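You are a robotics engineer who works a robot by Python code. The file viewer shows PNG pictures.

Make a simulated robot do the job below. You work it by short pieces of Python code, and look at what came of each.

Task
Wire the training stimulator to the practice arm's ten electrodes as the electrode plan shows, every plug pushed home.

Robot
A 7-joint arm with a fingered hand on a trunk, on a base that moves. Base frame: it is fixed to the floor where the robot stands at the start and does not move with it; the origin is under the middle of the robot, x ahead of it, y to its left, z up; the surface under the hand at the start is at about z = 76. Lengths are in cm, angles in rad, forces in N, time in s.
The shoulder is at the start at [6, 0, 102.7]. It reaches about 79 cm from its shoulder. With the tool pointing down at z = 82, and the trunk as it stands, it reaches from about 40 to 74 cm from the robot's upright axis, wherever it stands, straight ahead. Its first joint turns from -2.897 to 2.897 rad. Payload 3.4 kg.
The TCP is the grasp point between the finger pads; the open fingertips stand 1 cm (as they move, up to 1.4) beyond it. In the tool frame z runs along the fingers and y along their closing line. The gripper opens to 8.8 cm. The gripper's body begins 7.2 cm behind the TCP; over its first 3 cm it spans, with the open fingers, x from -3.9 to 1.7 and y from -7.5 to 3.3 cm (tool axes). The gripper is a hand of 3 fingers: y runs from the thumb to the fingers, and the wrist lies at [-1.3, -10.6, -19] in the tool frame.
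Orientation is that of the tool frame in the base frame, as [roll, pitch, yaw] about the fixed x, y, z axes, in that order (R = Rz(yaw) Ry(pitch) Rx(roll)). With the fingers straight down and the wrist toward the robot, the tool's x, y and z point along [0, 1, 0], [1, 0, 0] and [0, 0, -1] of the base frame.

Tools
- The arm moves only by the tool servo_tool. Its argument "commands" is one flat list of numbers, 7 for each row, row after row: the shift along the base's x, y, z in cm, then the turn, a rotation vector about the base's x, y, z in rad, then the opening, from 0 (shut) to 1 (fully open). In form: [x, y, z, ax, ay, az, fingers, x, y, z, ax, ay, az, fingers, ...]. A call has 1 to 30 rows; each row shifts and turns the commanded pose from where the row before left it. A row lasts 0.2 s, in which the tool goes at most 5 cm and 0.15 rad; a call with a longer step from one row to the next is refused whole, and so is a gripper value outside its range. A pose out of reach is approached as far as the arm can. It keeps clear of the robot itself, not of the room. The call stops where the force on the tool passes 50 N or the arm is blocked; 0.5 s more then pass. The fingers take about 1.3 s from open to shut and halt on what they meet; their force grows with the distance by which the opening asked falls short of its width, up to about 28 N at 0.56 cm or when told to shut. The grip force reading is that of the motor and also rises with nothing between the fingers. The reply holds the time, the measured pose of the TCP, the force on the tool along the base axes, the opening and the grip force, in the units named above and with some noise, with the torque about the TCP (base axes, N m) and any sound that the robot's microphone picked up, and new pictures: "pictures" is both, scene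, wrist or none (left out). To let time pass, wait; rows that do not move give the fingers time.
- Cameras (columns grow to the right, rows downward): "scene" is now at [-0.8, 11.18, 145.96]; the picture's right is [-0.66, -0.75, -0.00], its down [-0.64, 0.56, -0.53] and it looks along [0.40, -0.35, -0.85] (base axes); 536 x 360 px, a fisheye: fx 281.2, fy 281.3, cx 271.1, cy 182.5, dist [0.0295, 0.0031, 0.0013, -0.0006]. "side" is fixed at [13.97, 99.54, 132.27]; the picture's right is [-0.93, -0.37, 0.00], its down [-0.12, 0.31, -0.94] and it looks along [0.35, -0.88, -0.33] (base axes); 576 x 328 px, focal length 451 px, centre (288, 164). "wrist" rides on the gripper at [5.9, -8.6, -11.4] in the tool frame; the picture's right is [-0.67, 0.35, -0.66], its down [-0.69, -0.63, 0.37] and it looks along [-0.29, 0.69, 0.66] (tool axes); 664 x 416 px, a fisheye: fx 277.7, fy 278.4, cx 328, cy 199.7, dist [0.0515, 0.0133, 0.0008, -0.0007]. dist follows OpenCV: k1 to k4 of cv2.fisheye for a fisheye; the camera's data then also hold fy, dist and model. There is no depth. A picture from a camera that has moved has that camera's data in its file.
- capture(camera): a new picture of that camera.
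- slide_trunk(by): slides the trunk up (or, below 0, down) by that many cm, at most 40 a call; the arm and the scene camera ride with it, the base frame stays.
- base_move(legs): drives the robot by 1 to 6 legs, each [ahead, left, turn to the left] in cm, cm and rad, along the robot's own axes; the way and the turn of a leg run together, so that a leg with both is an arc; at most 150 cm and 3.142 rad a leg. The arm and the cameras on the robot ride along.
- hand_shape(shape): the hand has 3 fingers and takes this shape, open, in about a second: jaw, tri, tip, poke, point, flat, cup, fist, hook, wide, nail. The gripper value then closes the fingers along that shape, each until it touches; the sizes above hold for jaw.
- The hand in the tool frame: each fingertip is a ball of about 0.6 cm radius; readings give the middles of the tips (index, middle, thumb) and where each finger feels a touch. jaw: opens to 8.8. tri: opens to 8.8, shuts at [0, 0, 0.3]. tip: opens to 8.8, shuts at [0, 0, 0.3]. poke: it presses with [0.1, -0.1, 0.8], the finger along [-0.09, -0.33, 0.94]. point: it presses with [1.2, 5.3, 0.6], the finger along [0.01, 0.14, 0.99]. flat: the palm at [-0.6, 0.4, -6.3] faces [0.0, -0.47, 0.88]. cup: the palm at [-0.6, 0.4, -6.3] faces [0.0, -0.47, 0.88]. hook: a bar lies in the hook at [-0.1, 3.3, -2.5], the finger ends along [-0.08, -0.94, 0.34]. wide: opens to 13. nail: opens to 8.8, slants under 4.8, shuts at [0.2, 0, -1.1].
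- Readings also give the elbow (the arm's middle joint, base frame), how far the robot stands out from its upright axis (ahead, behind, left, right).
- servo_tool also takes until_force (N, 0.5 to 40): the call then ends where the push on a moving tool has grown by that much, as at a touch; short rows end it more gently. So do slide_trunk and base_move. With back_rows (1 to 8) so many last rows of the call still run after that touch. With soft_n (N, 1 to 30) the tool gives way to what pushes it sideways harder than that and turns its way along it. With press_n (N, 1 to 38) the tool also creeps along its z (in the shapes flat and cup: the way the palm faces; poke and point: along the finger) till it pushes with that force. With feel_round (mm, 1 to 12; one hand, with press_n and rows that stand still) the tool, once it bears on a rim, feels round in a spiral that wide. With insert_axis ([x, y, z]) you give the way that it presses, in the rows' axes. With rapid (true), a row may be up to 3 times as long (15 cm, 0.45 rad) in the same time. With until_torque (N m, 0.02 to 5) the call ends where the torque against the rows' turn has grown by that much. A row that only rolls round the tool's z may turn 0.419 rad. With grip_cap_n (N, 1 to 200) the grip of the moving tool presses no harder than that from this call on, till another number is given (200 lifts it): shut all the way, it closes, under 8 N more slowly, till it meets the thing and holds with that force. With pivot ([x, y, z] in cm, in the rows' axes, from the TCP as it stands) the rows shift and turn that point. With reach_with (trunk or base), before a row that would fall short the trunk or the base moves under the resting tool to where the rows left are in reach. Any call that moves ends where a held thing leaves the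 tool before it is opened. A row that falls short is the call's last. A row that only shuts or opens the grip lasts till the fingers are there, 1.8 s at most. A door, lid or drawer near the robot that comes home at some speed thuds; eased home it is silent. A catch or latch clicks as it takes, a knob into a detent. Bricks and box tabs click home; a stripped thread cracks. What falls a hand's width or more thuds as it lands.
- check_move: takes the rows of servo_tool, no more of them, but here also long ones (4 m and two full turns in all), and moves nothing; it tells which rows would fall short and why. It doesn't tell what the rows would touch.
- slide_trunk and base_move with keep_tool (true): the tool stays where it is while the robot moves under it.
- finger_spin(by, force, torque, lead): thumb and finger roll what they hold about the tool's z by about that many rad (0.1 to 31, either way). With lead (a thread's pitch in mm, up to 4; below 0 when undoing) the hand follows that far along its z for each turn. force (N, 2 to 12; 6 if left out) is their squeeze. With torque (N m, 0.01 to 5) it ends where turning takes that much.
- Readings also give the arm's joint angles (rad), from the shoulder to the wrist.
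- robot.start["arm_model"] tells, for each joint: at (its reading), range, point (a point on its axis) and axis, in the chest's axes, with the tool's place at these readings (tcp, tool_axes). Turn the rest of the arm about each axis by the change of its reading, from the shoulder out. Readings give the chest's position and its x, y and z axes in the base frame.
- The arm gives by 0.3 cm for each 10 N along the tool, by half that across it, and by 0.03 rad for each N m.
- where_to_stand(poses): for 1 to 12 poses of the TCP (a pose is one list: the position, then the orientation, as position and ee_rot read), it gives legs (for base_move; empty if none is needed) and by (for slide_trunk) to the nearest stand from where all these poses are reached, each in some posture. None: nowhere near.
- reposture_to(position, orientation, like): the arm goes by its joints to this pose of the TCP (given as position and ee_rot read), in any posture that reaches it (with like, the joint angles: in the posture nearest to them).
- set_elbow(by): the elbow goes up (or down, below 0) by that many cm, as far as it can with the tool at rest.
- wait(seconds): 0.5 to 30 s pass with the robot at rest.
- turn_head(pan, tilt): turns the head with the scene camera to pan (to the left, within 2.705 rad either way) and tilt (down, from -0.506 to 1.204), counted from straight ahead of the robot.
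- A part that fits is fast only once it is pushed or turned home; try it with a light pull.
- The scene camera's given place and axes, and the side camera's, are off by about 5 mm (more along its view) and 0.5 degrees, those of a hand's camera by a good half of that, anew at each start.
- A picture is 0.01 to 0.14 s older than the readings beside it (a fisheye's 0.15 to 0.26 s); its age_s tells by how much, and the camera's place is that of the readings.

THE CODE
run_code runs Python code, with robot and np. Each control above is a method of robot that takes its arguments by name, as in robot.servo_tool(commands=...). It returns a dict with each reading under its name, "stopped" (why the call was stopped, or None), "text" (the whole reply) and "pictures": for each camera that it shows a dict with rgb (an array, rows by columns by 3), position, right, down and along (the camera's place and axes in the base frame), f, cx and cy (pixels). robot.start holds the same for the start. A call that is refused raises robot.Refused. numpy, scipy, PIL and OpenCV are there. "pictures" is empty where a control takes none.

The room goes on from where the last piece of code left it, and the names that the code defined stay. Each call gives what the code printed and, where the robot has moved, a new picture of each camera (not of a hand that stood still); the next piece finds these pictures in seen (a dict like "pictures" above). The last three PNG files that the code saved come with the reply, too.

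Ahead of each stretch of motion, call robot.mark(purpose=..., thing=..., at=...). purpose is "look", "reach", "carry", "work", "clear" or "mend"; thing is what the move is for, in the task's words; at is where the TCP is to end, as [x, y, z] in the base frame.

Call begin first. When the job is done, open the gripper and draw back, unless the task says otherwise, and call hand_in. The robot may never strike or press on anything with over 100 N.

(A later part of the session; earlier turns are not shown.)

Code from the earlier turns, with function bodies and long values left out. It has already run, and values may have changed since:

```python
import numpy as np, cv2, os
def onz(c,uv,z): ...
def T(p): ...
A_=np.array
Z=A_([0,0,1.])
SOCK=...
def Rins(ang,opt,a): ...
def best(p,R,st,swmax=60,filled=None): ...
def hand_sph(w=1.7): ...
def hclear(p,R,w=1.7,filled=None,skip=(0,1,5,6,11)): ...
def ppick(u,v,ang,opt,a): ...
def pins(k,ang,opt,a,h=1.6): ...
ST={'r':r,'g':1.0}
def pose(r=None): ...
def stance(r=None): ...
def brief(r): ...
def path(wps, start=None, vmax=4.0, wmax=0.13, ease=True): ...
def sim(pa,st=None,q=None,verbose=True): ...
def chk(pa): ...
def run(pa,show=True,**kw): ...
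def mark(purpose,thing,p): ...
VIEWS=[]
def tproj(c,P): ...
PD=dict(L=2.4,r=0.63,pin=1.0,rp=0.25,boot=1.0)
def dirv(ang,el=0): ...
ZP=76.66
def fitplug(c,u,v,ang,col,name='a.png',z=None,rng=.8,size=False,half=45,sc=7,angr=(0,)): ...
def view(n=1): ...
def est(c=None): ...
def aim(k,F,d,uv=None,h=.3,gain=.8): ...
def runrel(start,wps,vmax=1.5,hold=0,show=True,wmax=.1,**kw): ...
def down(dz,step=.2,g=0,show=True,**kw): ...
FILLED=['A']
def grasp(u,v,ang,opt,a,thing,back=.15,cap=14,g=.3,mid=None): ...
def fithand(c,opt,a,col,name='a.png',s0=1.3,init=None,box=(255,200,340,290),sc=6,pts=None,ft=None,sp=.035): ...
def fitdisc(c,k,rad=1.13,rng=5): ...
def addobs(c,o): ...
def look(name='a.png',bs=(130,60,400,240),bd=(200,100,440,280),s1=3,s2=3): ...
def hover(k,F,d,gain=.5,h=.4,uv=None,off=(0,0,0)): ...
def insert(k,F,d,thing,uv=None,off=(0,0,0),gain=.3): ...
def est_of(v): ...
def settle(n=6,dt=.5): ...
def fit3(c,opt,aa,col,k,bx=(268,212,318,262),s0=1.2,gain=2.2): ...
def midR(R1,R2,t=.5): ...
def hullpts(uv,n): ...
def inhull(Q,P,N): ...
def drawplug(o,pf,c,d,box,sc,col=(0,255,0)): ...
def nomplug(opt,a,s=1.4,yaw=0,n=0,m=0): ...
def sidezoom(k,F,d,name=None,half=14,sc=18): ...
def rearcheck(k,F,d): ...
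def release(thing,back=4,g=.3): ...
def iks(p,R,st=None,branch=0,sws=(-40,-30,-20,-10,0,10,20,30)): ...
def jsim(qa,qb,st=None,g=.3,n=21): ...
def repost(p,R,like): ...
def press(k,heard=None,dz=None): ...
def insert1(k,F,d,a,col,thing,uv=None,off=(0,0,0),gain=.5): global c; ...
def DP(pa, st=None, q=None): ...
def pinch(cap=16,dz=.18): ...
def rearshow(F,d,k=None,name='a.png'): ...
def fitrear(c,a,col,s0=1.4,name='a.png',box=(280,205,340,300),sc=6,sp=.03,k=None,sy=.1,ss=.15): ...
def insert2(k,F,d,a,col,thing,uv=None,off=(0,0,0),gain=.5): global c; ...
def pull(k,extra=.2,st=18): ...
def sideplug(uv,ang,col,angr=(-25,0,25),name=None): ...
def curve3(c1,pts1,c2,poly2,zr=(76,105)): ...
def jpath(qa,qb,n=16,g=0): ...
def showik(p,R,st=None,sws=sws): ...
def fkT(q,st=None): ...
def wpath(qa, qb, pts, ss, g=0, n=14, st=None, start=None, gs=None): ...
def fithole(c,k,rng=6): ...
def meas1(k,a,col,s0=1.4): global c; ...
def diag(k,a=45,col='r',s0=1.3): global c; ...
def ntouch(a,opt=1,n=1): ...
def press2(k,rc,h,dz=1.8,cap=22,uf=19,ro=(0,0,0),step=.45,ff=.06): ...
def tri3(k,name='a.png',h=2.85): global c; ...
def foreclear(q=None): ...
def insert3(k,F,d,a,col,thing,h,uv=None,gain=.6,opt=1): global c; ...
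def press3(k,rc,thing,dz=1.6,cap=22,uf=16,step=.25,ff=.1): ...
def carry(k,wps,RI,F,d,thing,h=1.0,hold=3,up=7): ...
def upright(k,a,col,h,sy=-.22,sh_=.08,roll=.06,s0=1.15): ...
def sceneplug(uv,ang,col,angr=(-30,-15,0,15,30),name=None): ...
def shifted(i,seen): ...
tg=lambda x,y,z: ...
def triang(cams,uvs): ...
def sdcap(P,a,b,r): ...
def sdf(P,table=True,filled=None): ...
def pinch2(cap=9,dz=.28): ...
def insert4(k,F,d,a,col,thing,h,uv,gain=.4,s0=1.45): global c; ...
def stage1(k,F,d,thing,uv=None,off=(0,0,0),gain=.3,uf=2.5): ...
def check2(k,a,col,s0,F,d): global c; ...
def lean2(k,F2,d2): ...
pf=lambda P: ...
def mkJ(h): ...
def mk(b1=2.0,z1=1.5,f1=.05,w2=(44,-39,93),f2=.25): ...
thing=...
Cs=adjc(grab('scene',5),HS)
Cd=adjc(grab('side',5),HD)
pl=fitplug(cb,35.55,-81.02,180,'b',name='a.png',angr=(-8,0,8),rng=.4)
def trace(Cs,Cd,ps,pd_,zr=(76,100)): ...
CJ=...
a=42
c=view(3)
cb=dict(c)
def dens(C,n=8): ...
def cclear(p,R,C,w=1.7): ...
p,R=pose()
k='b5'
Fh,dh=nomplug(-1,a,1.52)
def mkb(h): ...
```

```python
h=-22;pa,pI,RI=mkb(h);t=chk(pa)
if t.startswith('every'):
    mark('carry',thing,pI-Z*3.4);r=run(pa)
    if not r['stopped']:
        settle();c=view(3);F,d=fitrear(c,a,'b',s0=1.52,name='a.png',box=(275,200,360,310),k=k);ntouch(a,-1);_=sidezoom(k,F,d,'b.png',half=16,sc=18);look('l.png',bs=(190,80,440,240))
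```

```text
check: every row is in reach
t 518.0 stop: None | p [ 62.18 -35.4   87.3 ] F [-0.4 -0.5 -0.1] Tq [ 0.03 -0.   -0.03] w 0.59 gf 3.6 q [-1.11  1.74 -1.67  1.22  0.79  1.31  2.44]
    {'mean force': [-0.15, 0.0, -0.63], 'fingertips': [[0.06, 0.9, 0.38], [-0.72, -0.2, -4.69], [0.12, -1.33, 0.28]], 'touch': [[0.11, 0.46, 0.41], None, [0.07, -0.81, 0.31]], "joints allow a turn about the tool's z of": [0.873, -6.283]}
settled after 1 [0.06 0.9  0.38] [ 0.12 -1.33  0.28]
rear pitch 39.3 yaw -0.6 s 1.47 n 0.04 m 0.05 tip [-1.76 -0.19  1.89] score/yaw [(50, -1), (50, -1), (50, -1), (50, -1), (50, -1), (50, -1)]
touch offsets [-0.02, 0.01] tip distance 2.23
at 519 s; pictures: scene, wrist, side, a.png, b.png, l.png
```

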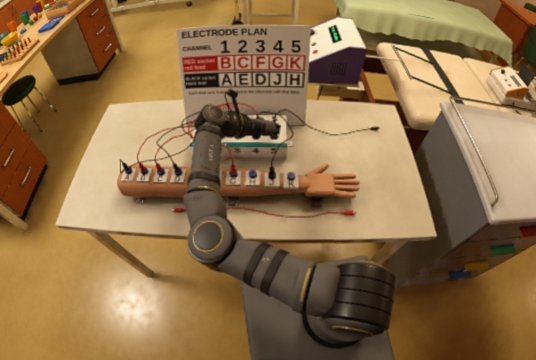

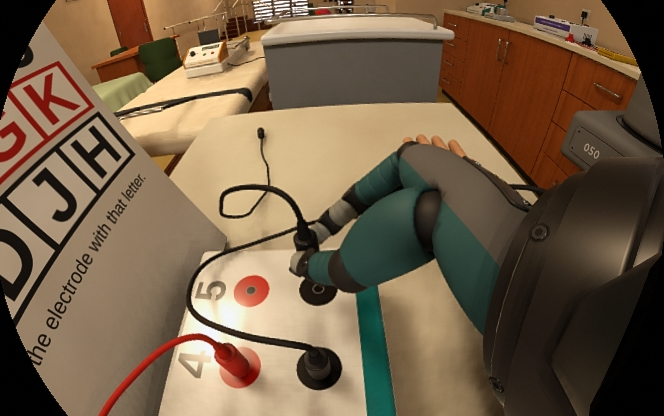

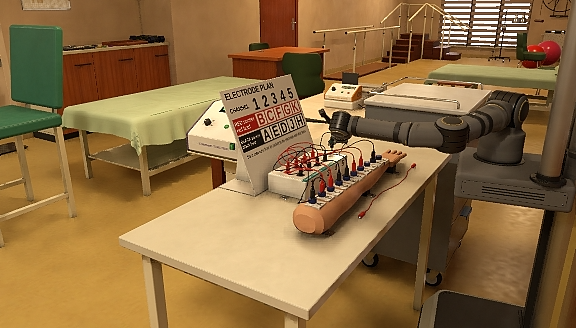

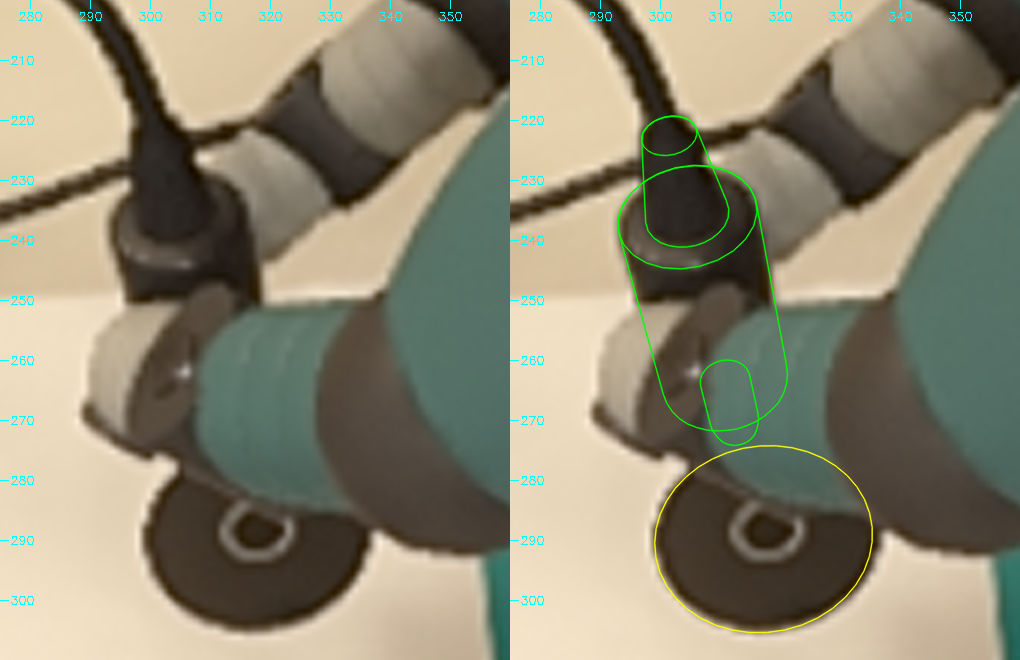

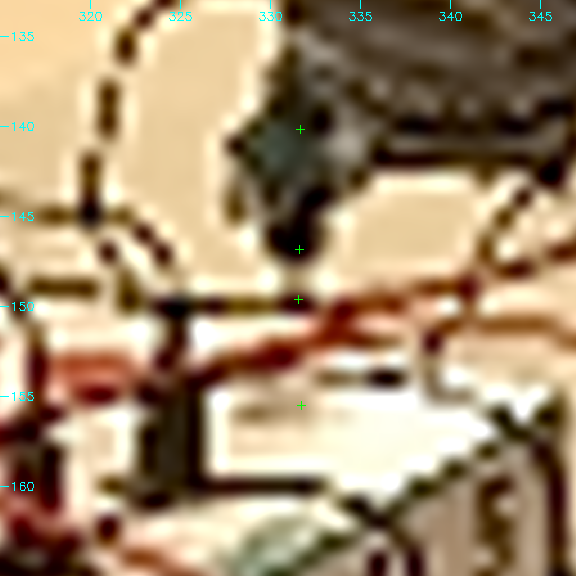

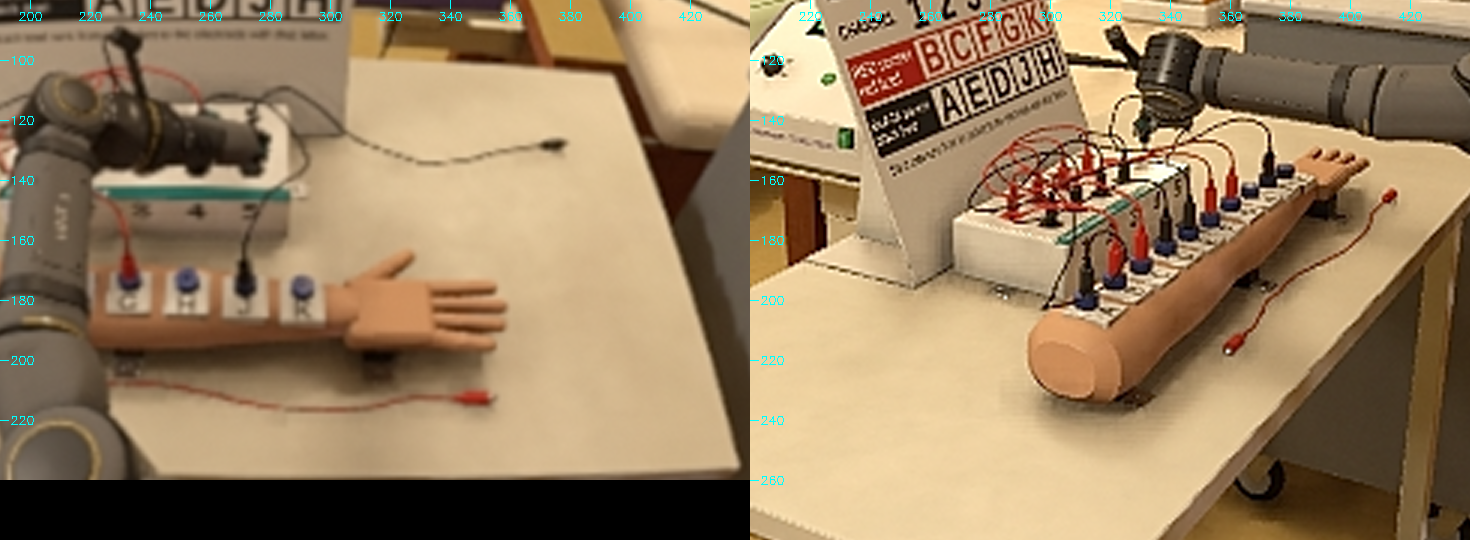

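```python
uv=A_([317.6,288.3]);dep=stage1(k,F,d,thing,uv=uv,gain=.5,uf=3)
F2,d2,dw=check2(k,a,'b',1.47,F,d);B=lean2(k,F2,d2)
```

```text
sock px pred [317.1 289.2] seen [317.6 288.3] shift [-0.04 -0.05  0.03]
tip-socket [0.1  0.2  2.24] lean deg 2.6
stage1 depth 0.41 F [ 0.1 -0.1 -0.4] None stopped xy err [-0.05  0.06] tip shift [[0.0, 0.0, 0.0], [-0.15, 0.24, -0.13]]
rear pitch 40.5 yaw 2.8 s 1.43 n 0.16 m 0.03 tip [-1.69  0.05  1.92] score/yaw [(54, 3), (54, 3), (54, 3), (54, 3), (54, 2), (54, 3)]
dir [-0.027 -0.049 -0.998] change 3.6 tip-socket [-0.12 -0.19 -0.34]
rear face - hole [-0.03 -0.02  3.01] pinch - hole [-0.19  0.01  2.04] index z 2.00 thumb z 2.07
at 521 s; pictures: scene, wrist, side, a.png
```

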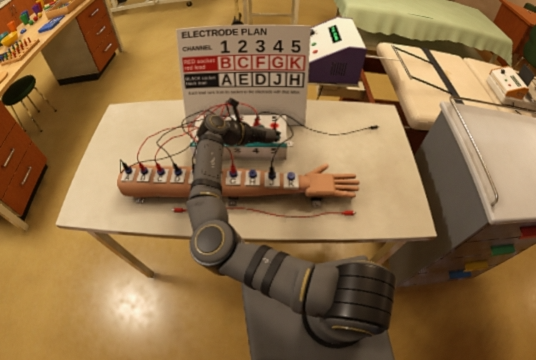

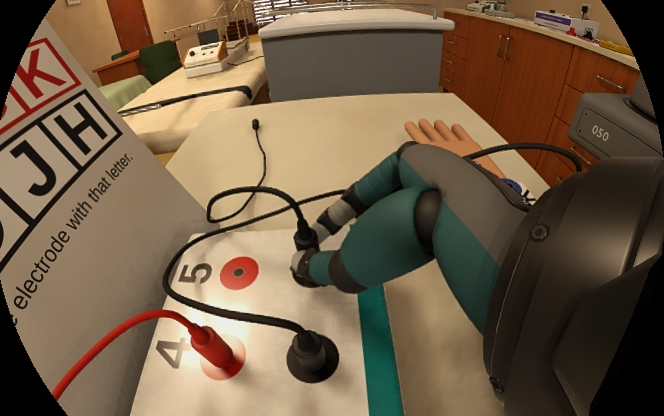

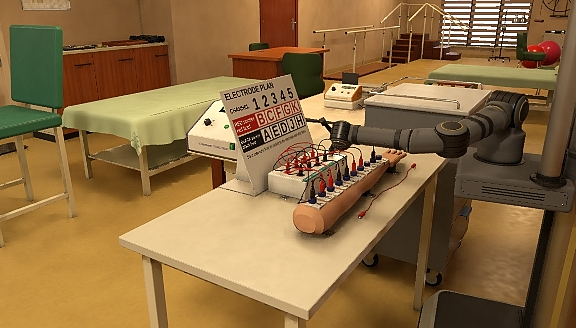

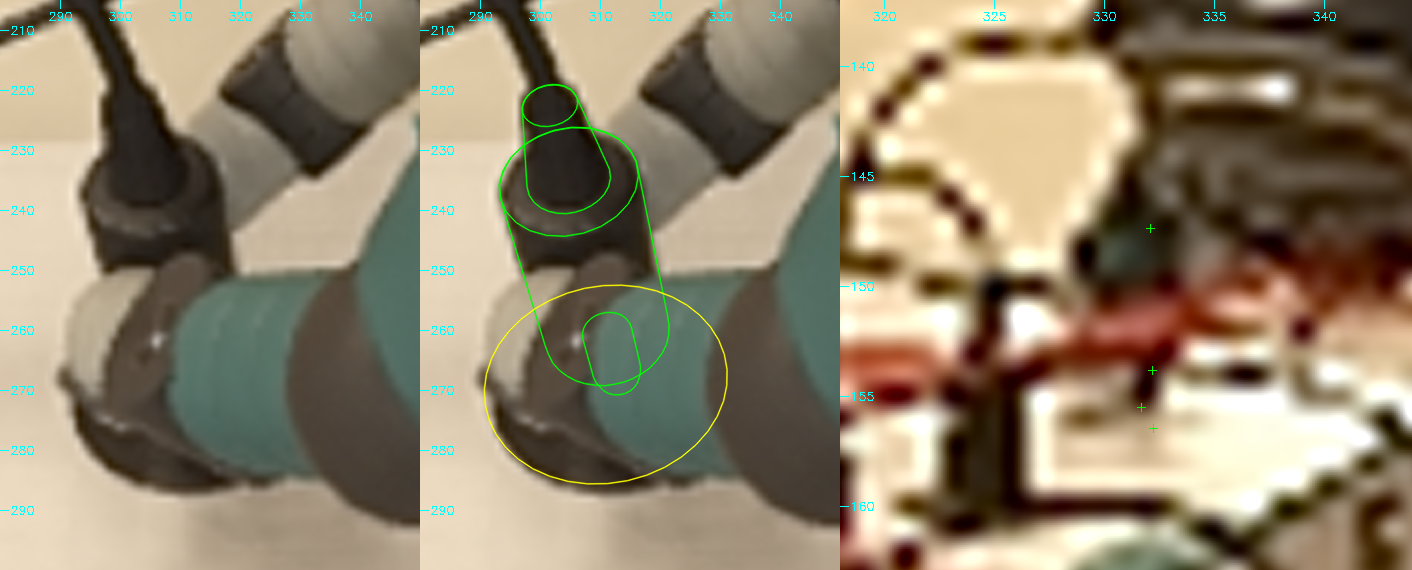

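```python
ok=press3(k,dirv(h+90)*.05,thing,dz=1.5,ff=.1,uf=17);brief(ST['r'])
F3,d3,dw=check2(k,a,'b',1.4,F,d);B=lean2(k,F3,d3)
```

```text
press depth 1.35 F [-1.6 -1.5 10.9] heard snap gf 21.6  [[0.07, 0.87, 0.4], [0.07, -1.02, 0.11]]
pull n=2 depth 0.94 F [ 0.6 -1.5 -5.8] mean [-1.57, -1.97, -4.53] None
HOLDS
t 524.6 stop: None | p [ 62.1  -35.41  84.13] F [ 0.6 -1.5 -5.8] Tq [-0.    0.02 -0.03] w 0.42 gf 21.6 q [-1.11  1.8  -1.63  1.2   0.79  1.29  2.51]
    {'mean force': [-1.57, -1.97, -4.53], 'fingertips': [[0.07, 0.87, 0.4], [-0.73, -0.25, -4.88], [-0.19, -0.99, 0.18]], 'touch': [[-0.08, 0.6, 0.49], None, [-0.18, -0.61, 0.17]], "joints allow a turn about the tool's z of": [0.873, -6.109]}
rear pitch 41.1 yaw 3.6 s 1.38 n 0.07 m 0.02 tip [-1.76  0.11  1.87] score/yaw [(55, 4), (55, 4), (55, 4), (55, 4), (55, 4), (55, 4)]
dir [-0.025 -0.068 -0.997] change 4.6 tip-socket [-0.04 -0.18 -0.91]
rear face - hole [0.04 0.05 2.43] pinch - hole [-0.04  0.03  1.41] index z 1.44 thumb z 1.37
at 525 s; pictures: scene, wrist, side, a.png
```

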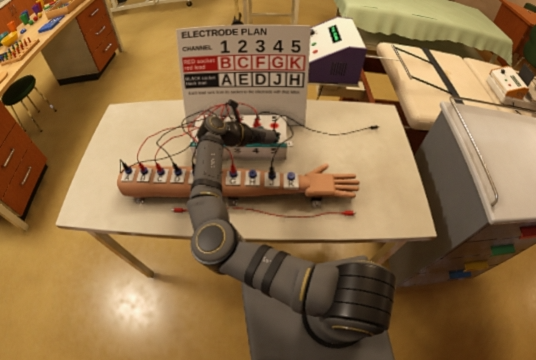

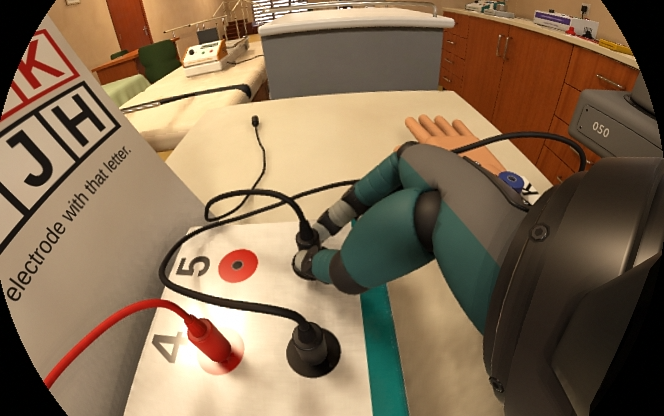

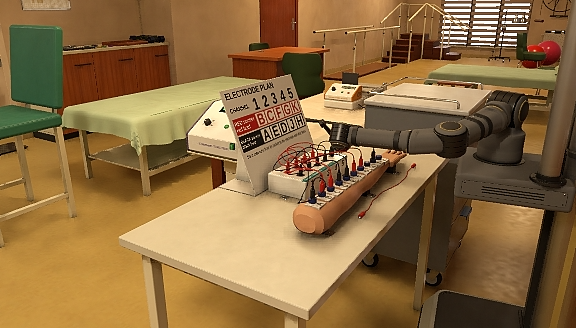

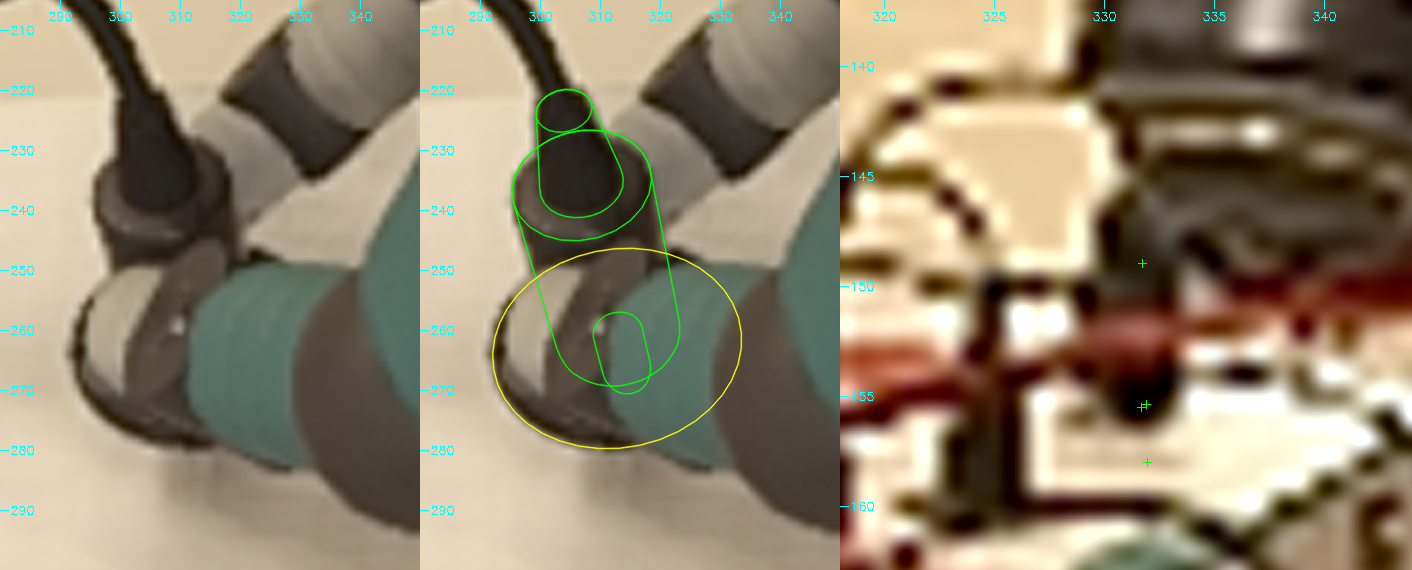

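```python
pl=sceneplug((374,128),-80,'b',name='a.png');print(pl)
pw=fitplug(c,*pl,'b',name='b.png',angr=(-15,0,15),rng=1.5,half=25,sc=12)
p,R=pose();a=40;pP,RP=ppick(*pl,-1,a);print(hclear(pP,RP))
def mk():
    wps=[(p-R[:,2]*3.5+Z*1.2,R,.3),(A_([59.5,-38,94.5]),midR(R,RP,.25),.3),(A_([67,-61,92]),midR(R,RP,.8),.3),(pP+Z*5,RP,.3)]
    pa=path(wps,vmax=3.6,wmax=.115);pa+=pa[-1:]*3;return pa
g_=ST['g'];ST['g']=.3;pa=mk();ST['g']=g_;sim(pa);chk(pa);print([cclear(q_,R_,CJ,w=2)[0] for q_,R_,_ in pa]);print(best(pP,RP,stance()))
```

```text
plug [ 73.84 -71.64] ang -73.0 [] score 0.66
(np.float64(73.84245700375135), np.float64(-71.64125191381956), np.float64(-73.04488956808642))
plug [ 74.17 -71.49] ang -75.7 [] score 0.72
(np.float64(1.9), 7)
  n=27 margin 0.31 dq 0.47 hand 2.1 (row 0) forearm 4.5 wristR 38 sw -98..-10 qend [ 0.34  1.07 -0.2   1.14 -0.05  0.04 -0.68]
  check: every row is in reach
[np.float64(0.7), np.float64(1.4), np.float64(3.0), np.float64(4.8), np.float64(6.2), np.float64(7.0), np.float64(6.9), np.float64(6.6), np.float64(6.5), np.float64(6.8), np.float64(7.5), np.float64(8.6), np.float64(9.6), np.float64(8.7), np.float64(8.4), np.float64(8.8), np.float64(9.8), np.float64(11.2), np.float64(12.9), np.float64(14.3), np.float64(15.4), np.float64(16.7), np.float64(18.2), np.float64(19.2), np.float64(19.2), np.float64(19.2), np.float64(19.2)]
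(np.float64(0.8709174382352534), array([ 0.458,  1.189,  0.   ,  1.072, -1.861,  0.098,  0.988]))
at 525 s; pictures: scene, wrist, side, a.png, b.png
```

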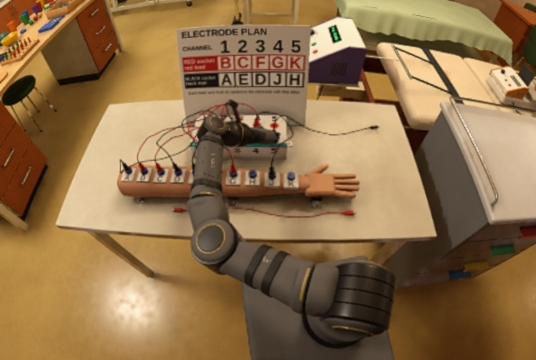

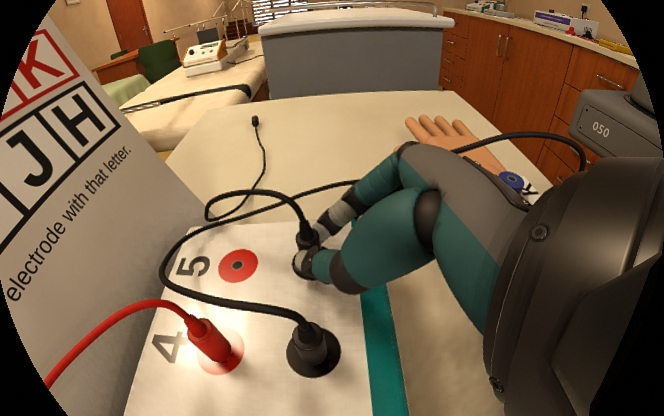

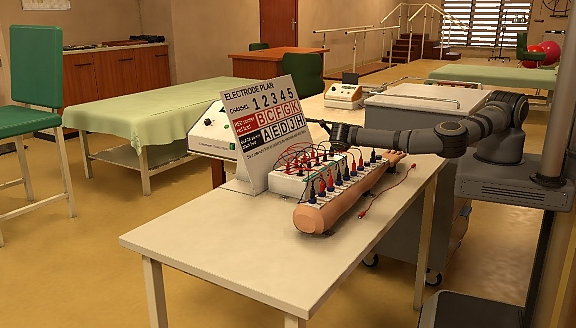

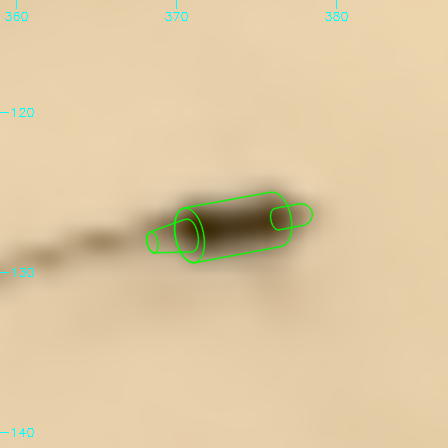

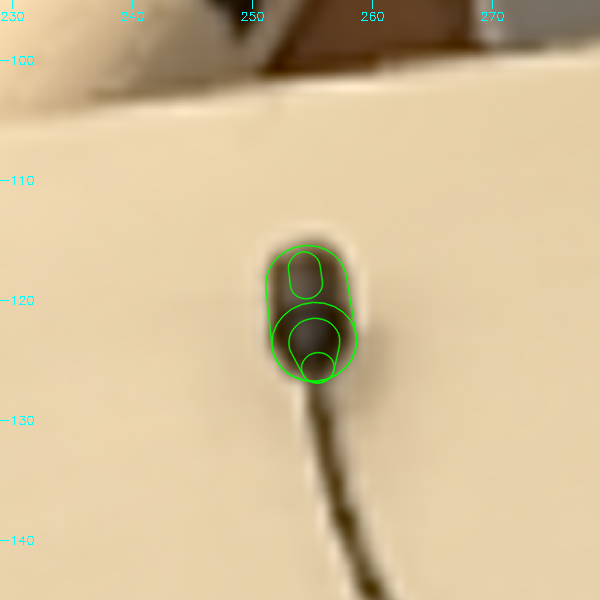

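```python
pl=(74.05,-71.7,-75.0);pP,RP=ppick(*pl,-1,a)
def mk():
    wps=[(p-R[:,2]*3.5+Z*1.2,R,.3),(A_([59.5,-37.5,94]),midR(R,RP,.12),.3),(A_([64,-52,95]),midR(R,RP,.5),.3),(A_([71,-67,89]),midR(R,RP,.88),.3),(pP+Z*5,RP,.3)]
    pa=path(wps,vmax=3.6,wmax=.115);pa+=pa[-1:]*3;return pa
g_=ST['g'];ST['g']=.3;pa=mk();ST['g']=g_;q=sim(pa);t=chk(pa)
if t.startswith('every') and q is not None and len(pa)<=30:
    release(thing);p,R=pose();pa=mk();thing='black lead for channel 5, plug for electrode H';mark('reach',thing,pP);r=run(pa)
    c=view(3);pl=fitplug(c,*pl,'b',name='a.png',angr=(-8,0,8),rng=.8);look('l.png')
```

```text
n=26 margin 0.31 dq 0.42 hand 2.2 (row 0) forearm 4.4 wristR 40 sw -98..-2 qend [ 0.43  1.07 -0.04  1.11 -1.09  0.12  0.27]
  check: every row is in reach
released w 2.6 None None
t 532.8 stop: None | p [ 74.02 -71.33  82.08] F [-0.4  0.7 -0.7] Tq [-0.02 -0.01  0.  ] w 2.56 gf 0.2 q [ 0.34  1.07 -0.19  1.11 -0.44  0.09 -0.27]
    {'mean force': [0.57, -0.21, -0.16], 'fingertips': [[0.04, 1.84, 0.43], [-0.72, -0.47, -4.04], [0.01, -2.02, 0.3]], "joints allow a turn about the tool's z of": [1.396, -0.698]}
plug [ 73.57 -71.71] ang -58.6 [] score 0.26
at 533 s; pictures: scene, wrist, side, a.png, l.png
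```

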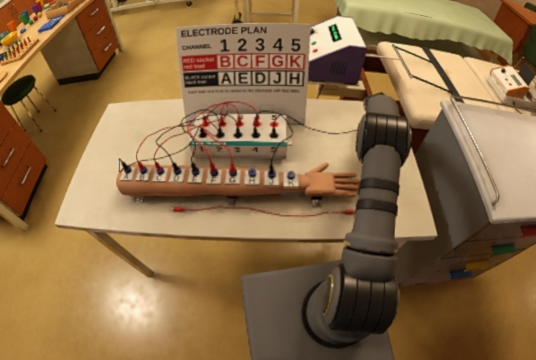

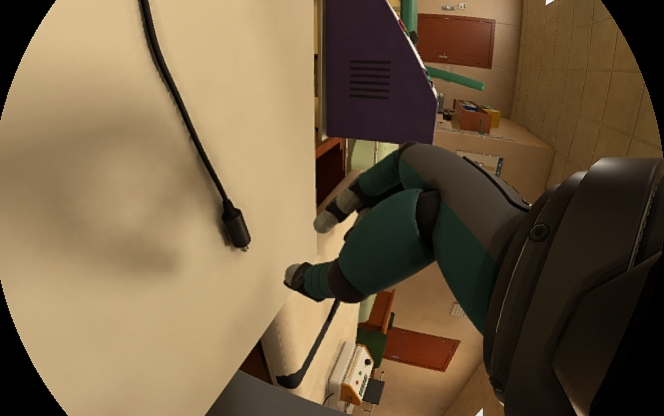

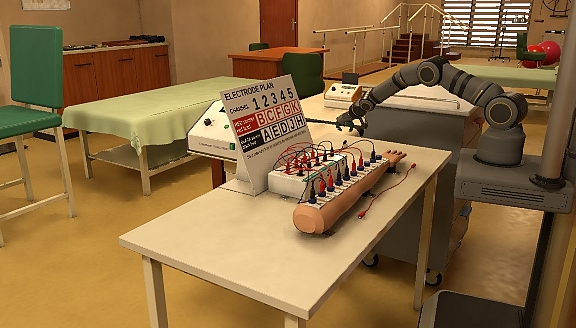

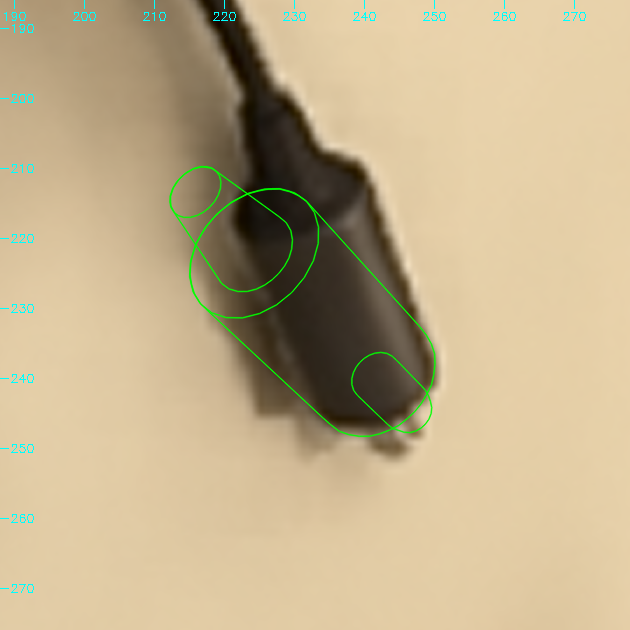

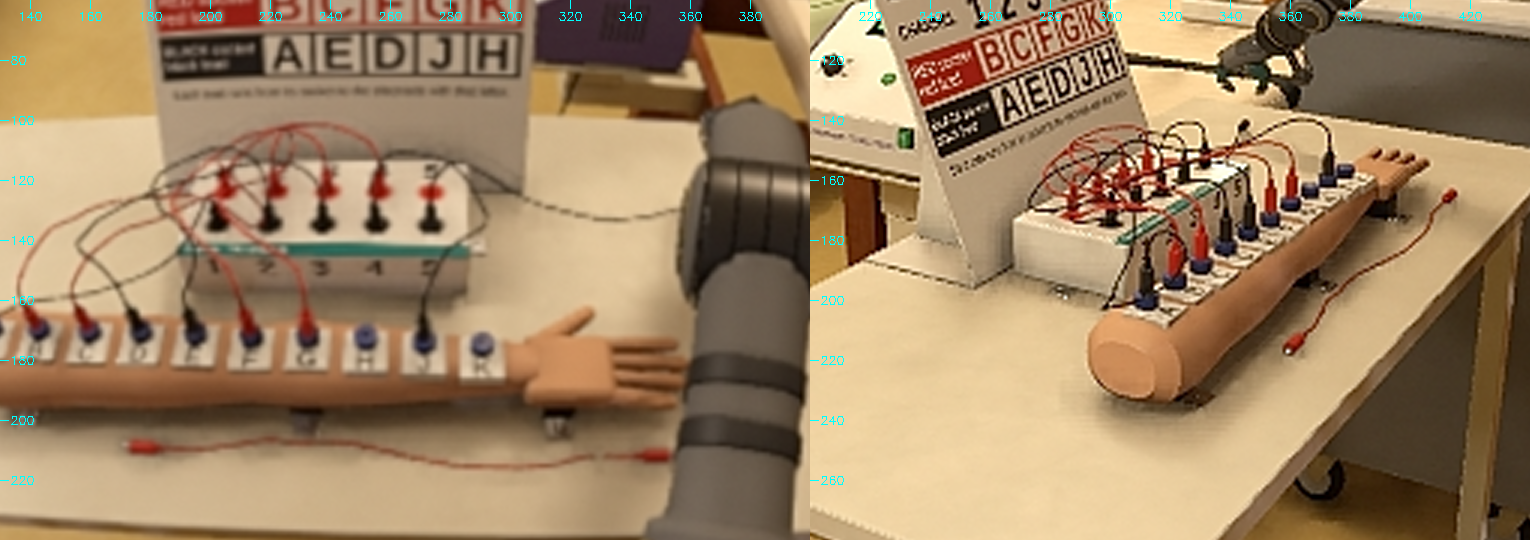

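```python
def bright(c,g=1.5):
    cb=dict(c);cb['rgb']=np.clip(np.asarray(c['rgb'],float)*g,0,255).astype(np.uint8);return cb
P=T(onz(c,(236,227),ZP));print(P,stance());pl=fitplug(bright(c),P[0],P[1],-75,'b',name='a.png',angr=(-8,0,8),rng=.4)
```

```text
[ 73.893 -71.58   76.66 ] (np.float64(4.994203063487854), np.float64(-50.08371427680507), np.float64(9.657268443423229), np.float64(102.37))
plug [ 73.85 -71.62] ang -76.6 [] score 0.44
at 533 s; pictures: a.png
```

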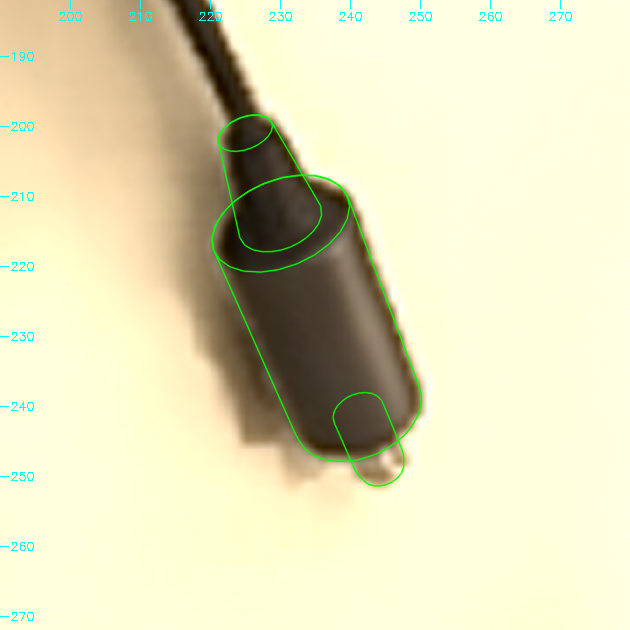

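```python
c=view(3);pl2=fitplug(bright(c),*pl,'b',name=None,angr=(0,),rng=0);print(pose()[0],est(VIEWS[-1])[0])
if np.hypot(pl2[0]-pl[0],pl2[1]-pl[1])<.4:
    pl=pl2;r=grasp(*pl,-1,a,thing,back=.3)
    r=pinch2();ntouch(a,-1)
    c=view(3);F,d=fitrear(bright(c,1.3),a,'b',s0=1.5,name='a.png',box=(275,200,360,310))
```

```text
plug [ 73.85 -71.62] ang -76.7 [] score 0.44
[ 74.019 -71.332  82.08 ] [ 73.976 -71.415  82.098]
t 535.7 stop: stopped in row 5: the force on the tool changed by as much as was asked; the commanded pose now lies on the row's line, as far along as the tool got | p [ 73.69 -71.08  76.93] F [-0.1 -0.1  0.8] Tq [-0.02  0.03  0.01] w 2.55 gf 0.0 q [ 0.24  1.21 -0.34  1.07 -0.37  0.02 -0.16]
    {'fingertips': [[0.04, 1.84, 0.43], [-0.72, -0.47, -4.04], [0.01, -2.02, 0.3]], "joints allow a turn about the tool's z of": [1.222, -0.698], 'stopped in row 5': "the force on the tool changed by as much as was asked; the commanded pose now lies on the row's line, as far along as the tool got"}
t 537.8 stop: None | p [ 73.79 -70.96  77.03] F [0.8 0.6 2.3] Tq [-0.01 -0.06 -0.01] w 0.63 gf 8.6 q [ 0.24  1.21 -0.34  1.07 -0.37  0.02 -0.16]
    {'mean force': [0.74, 0.11, 3.21], 'fingertips': [[0.02, 0.86, 0.4], [-0.74, -0.31, -4.5], [0.0, -1.16, 0.17]], 'touch': [[0.13, 0.72, 0.51], None, [-0.03, -0.64, 0.26]], "joints allow a turn about the tool's z of": [1.222, -0.698]}
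touch offsets [-0.15, -0.05] tip distance 2.03
rear pitch 40.2 yaw 0.1 s 1.41 n 0.05 m 0.08 tip [-1.76 -0.07  1.85] score/yaw [(24, 0), (24, 0), (24, 0), (24, 0), (24, -4), (24, 2)]
at 538 s; pictures: scene, wrist, side, a.png
```

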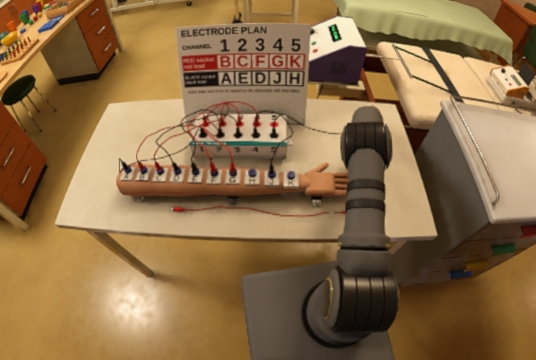

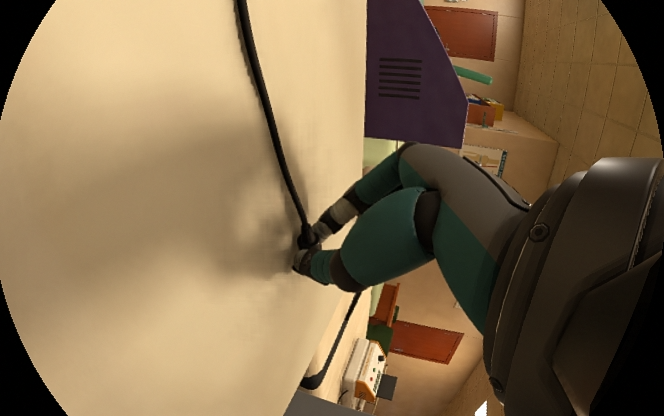

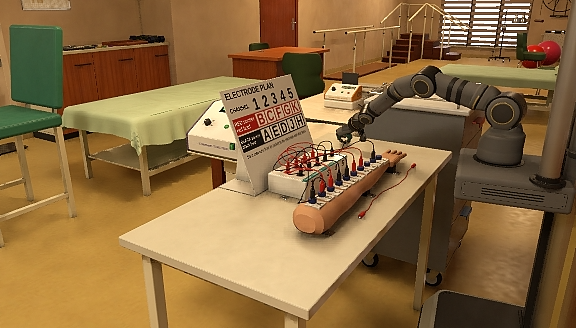

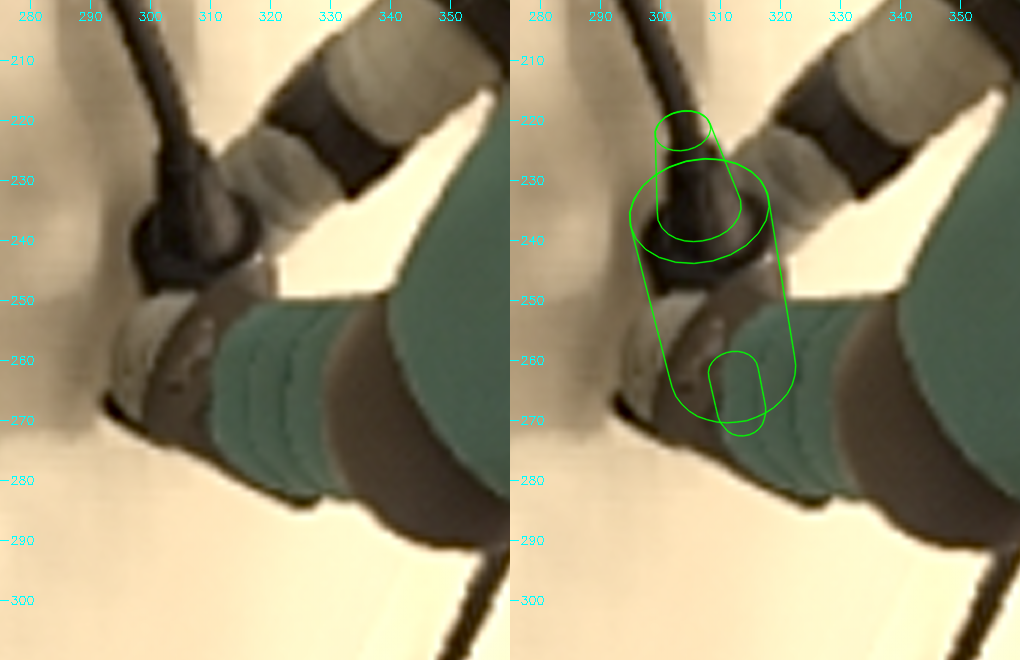

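```python
p,R=pose();k='H';Fh,dh=nomplug(-1,a,1.68);print(FILLED)
def mkH(h):
    RI=Rins(h,-1,a);pI=SOCK[k]+Z*2.4-RI@(Fh+dh*PD['pin'])
    wps=[(p+Z*4+A_([-.2,.5,0]),midR(R,RI,.03),0),(A_([67,-60,95]),midR(R,RI,.33),0),(A_([57,-44,105]),midR(R,RI,.68),0),(A_([48.5,-32,101]),midR(R,RI,.97),0),(pI+Z*4,RI,0),(pI,RI,0)]
    pa=path(wps,vmax=3.6,wmax=.115);pa+=pa[-1:]*3;return pa,pI,RI
for h in (-20,-10,0,10):
    pa,pI,RI=mkH(h);print(h,len(pa));sim(pa);chk(pa);print(hclear(pI-Z*3.4,RI),min([cclear(q_,R_,CJ)[0] for q_,R_,_ in pa]))
```

```text
['A', 'b1', 'B', 'r1', 'C', 'r2', 'r3', 'F', 'r4', 'G', 'E', 'b2', 'b3', 'D', 'b4', 'J', 'b5']
-20 28
  n=28 margin 0.39 dq 1.25 hand 3.8 (row 24) forearm 11.6 wristR 37 sw -84..-18 qend [-1.72  1.5  -1.49  1.72  0.48  1.29  2.62]
  check: every row is in reach
(np.float64(1.7), 2) 2.9
-10 27
  n=27 margin 0.50 dq 0.55 hand 3.9 (row 23) forearm 13.0 wristR 35 sw -88..-18 qend [-1.83  1.5  -1.49  1.88  0.51  1.1   2.5 ]
  check: every row is in reach
(np.float64(2.1), 0) 2.8
0 26
  n=26 margin 0.42 dq 0.40 hand 3.3 (row 22) forearm 13.1 wristR 33 sw -70..-18 qend [-1.9   1.27 -1.39  2.03  0.27  0.83  2.58]
  check: every row is in reach
(np.float64(1.5), 7) 2.6
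10 25
  n=25 margin 0.39 dq 0.26 hand 2.7 (row 21) forearm 13.1 wristR 31 sw -80..-16 qend [-2.    1.42 -1.47  2.18  0.6   0.68  2.23]
  check: every row is in reach
(np.float64(0.9), 7) 2.4
at 538 s; pictures: scene, wrist, side
```

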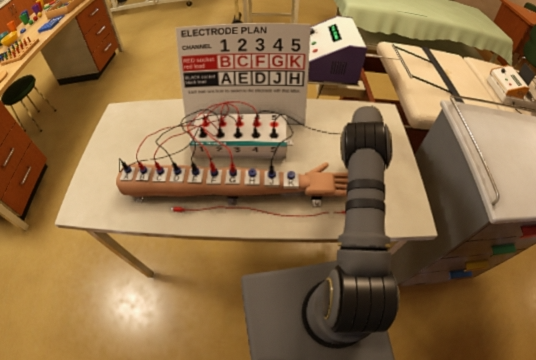

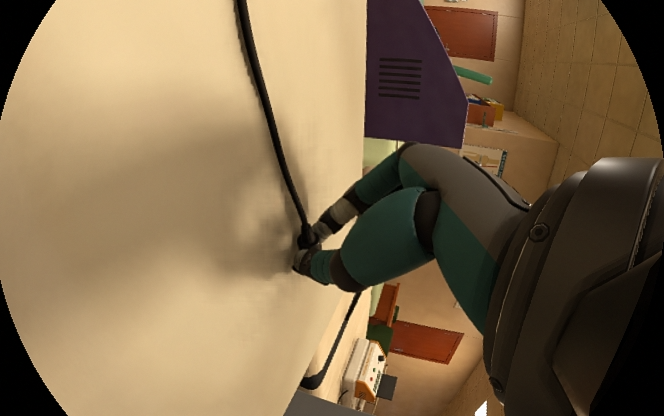

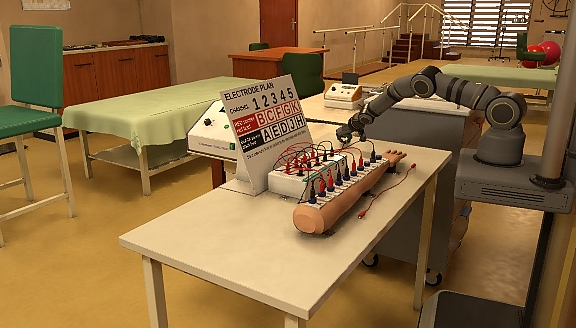

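```python
def mkH(h,w2=(67,-60,95),f2=.33,w3=(57,-44,105),f3=.68,w4=(48.5,-32,101),f4=.97):
    RI=Rins(h,-1,a);pI=SOCK[k]+Z*2.4-RI@(Fh+dh*PD['pin'])
    wps=[(p+Z*4+A_([-.2,.5,0]),midR(R,RI,.03),0),(A_(w2,float),midR(R,RI,f2),0),(A_(w3,float),midR(R,RI,f3),0),(A_(w4,float),midR(R,RI,f4),0),(pI+Z*4,RI,0),(pI,RI,0)]
    pa=path(wps,vmax=3.6,wmax=.115);pa+=pa[-1:]*3;return pa,pI,RI
for kw in [dict(),dict(w2=(66,-57,96),f2=.25,w3=(57,-39,107),f3=.6,w4=(48.5,-29.5,103),f4=.92),dict(w2=(66,-56,98),f2=.28,w3=(58,-38,110),f3=.6,w4=(49,-29,104),f4=.9),dict(w2=(65,-55,96),f2=.2,w3=(56,-38,105),f3=.5,w4=(48,-30,100),f4=.85)]:
    pa,pI,RI=mkH(-6,**kw);print(kw,len(pa));sim(pa);chk(pa)
```

```text
{} 27
  n=27 margin 0.52 dq 0.50 hand 3.6 (row 23) forearm 13.0 wristR 34 sw -90..-18 qend [-1.87  1.49 -1.49  1.94  0.53  1.02  2.44]
  check: every row is in reach
{'w2': (66, -57, 96), 'f2': 0.25, 'w3': (57, -39, 107), 'f3': 0.6, 'w4': (48.5, -29.5, 103), 'f4': 0.92} 28
  n=28 margin 0.55 dq 0.32 hand 3.6 (row 24) forearm 13.0 wristR 37 sw -88..-18 qend [-1.87  1.49 -1.49  1.94  0.53  1.02  2.44]
  check: every row is in reach
{'w2': (66, -56, 98), 'f2': 0.28, 'w3': (58, -38, 110), 'f3': 0.6, 'w4': (49, -29, 104), 'f4': 0.9} 28
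  n=28 margin 0.35 dq 0.27 hand 3.6 (row 24) forearm 13.0 wristR 38 sw -70..-18 qend [-1.84  1.28 -1.37  1.94  0.26  0.95  2.65]
  check: every row is in reach
{'w2': (65, -55, 96), 'f2': 0.2, 'w3': (56, -38, 105), 'f3': 0.5, 'w4': (48, -30, 100), 'f4': 0.85} 28
  n=28 margin 0.35 dq 0.30 hand 3.6 (row 24) forearm 13.1 wristR 36 sw -70..-18 qend [-1.84  1.28 -1.37  1.94  0.26  0.95  2.65]
  check: every row is in reach
at 538 s; pictures: scene, wrist, side
```

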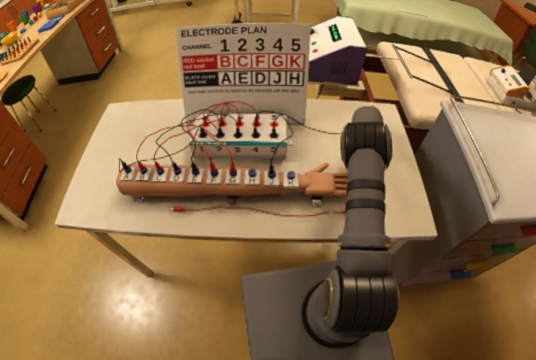

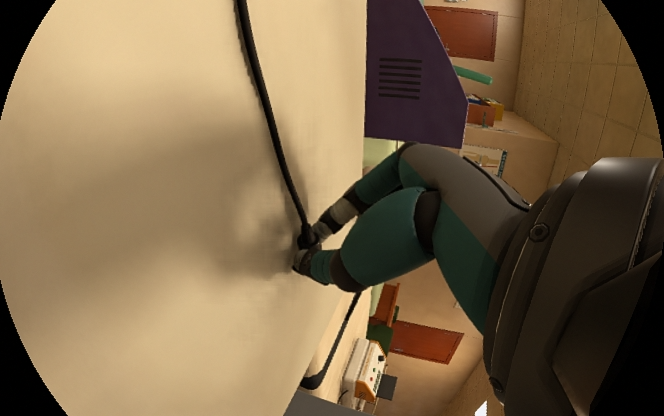

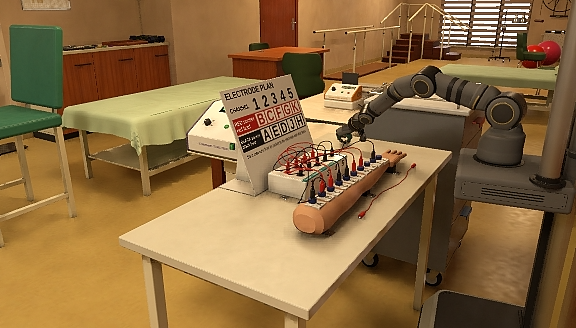

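```python
h=-8;pa,pI,RI=mkH(h,w2=(66,-57,96),f2=.25,w3=(57,-39,107),f3=.6,w4=(48.5,-29.5,103),f4=.92);t=chk(pa);print(len(pa))
if t.startswith('every'):
    mark('carry',thing,pI-Z*3.4);r=run(pa)
    if not r['stopped']:
        settle();c=view(3);F,d=fitrear(c,a,'b',s0=1.68,name='a.png',box=(275,200,360,310),k=k);ntouch(a,-1);_=sidezoom(k,F,d,'b.png',half=16,sc=18);look('l.png')
```

```text
check: every row is in reach
28
t 544.0 stop: None | p [ 46.64 -29.95  89.51] F [-0.5  0.1  1.1] Tq [ 0.02  0.   -0.04] w 0.66 gf 3.6 q [-1.86  1.68 -1.58  1.92  0.72  1.14  2.33]
    {'mean force': [0.0, -0.06, -0.46], 'fingertips': [[0.03, 0.99, 0.39], [-0.72, -0.16, -4.64], [-0.04, -1.05, 0.33]], 'touch': [[0.04, 0.6, 0.44], None, [0.05, -0.77, 0.35]], "joints allow a turn about the tool's z of": [1.571, -0.175]}
settled after 1 [0.03 0.99 0.39] [-0.04 -1.05  0.33]
rear pitch 38.2 yaw 3.0 s 1.71 n 0.08 m 0.03 tip [-2.05  0.14  2.07] score/yaw [(41, 3), (41, 3), (41, 3), (41, 3), (41, 3), (41, 3)]
touch offsets [0.01, 0.0] tip distance 2.04
at 545 s; pictures: scene, wrist, side, a.png, b.png, l.png
```

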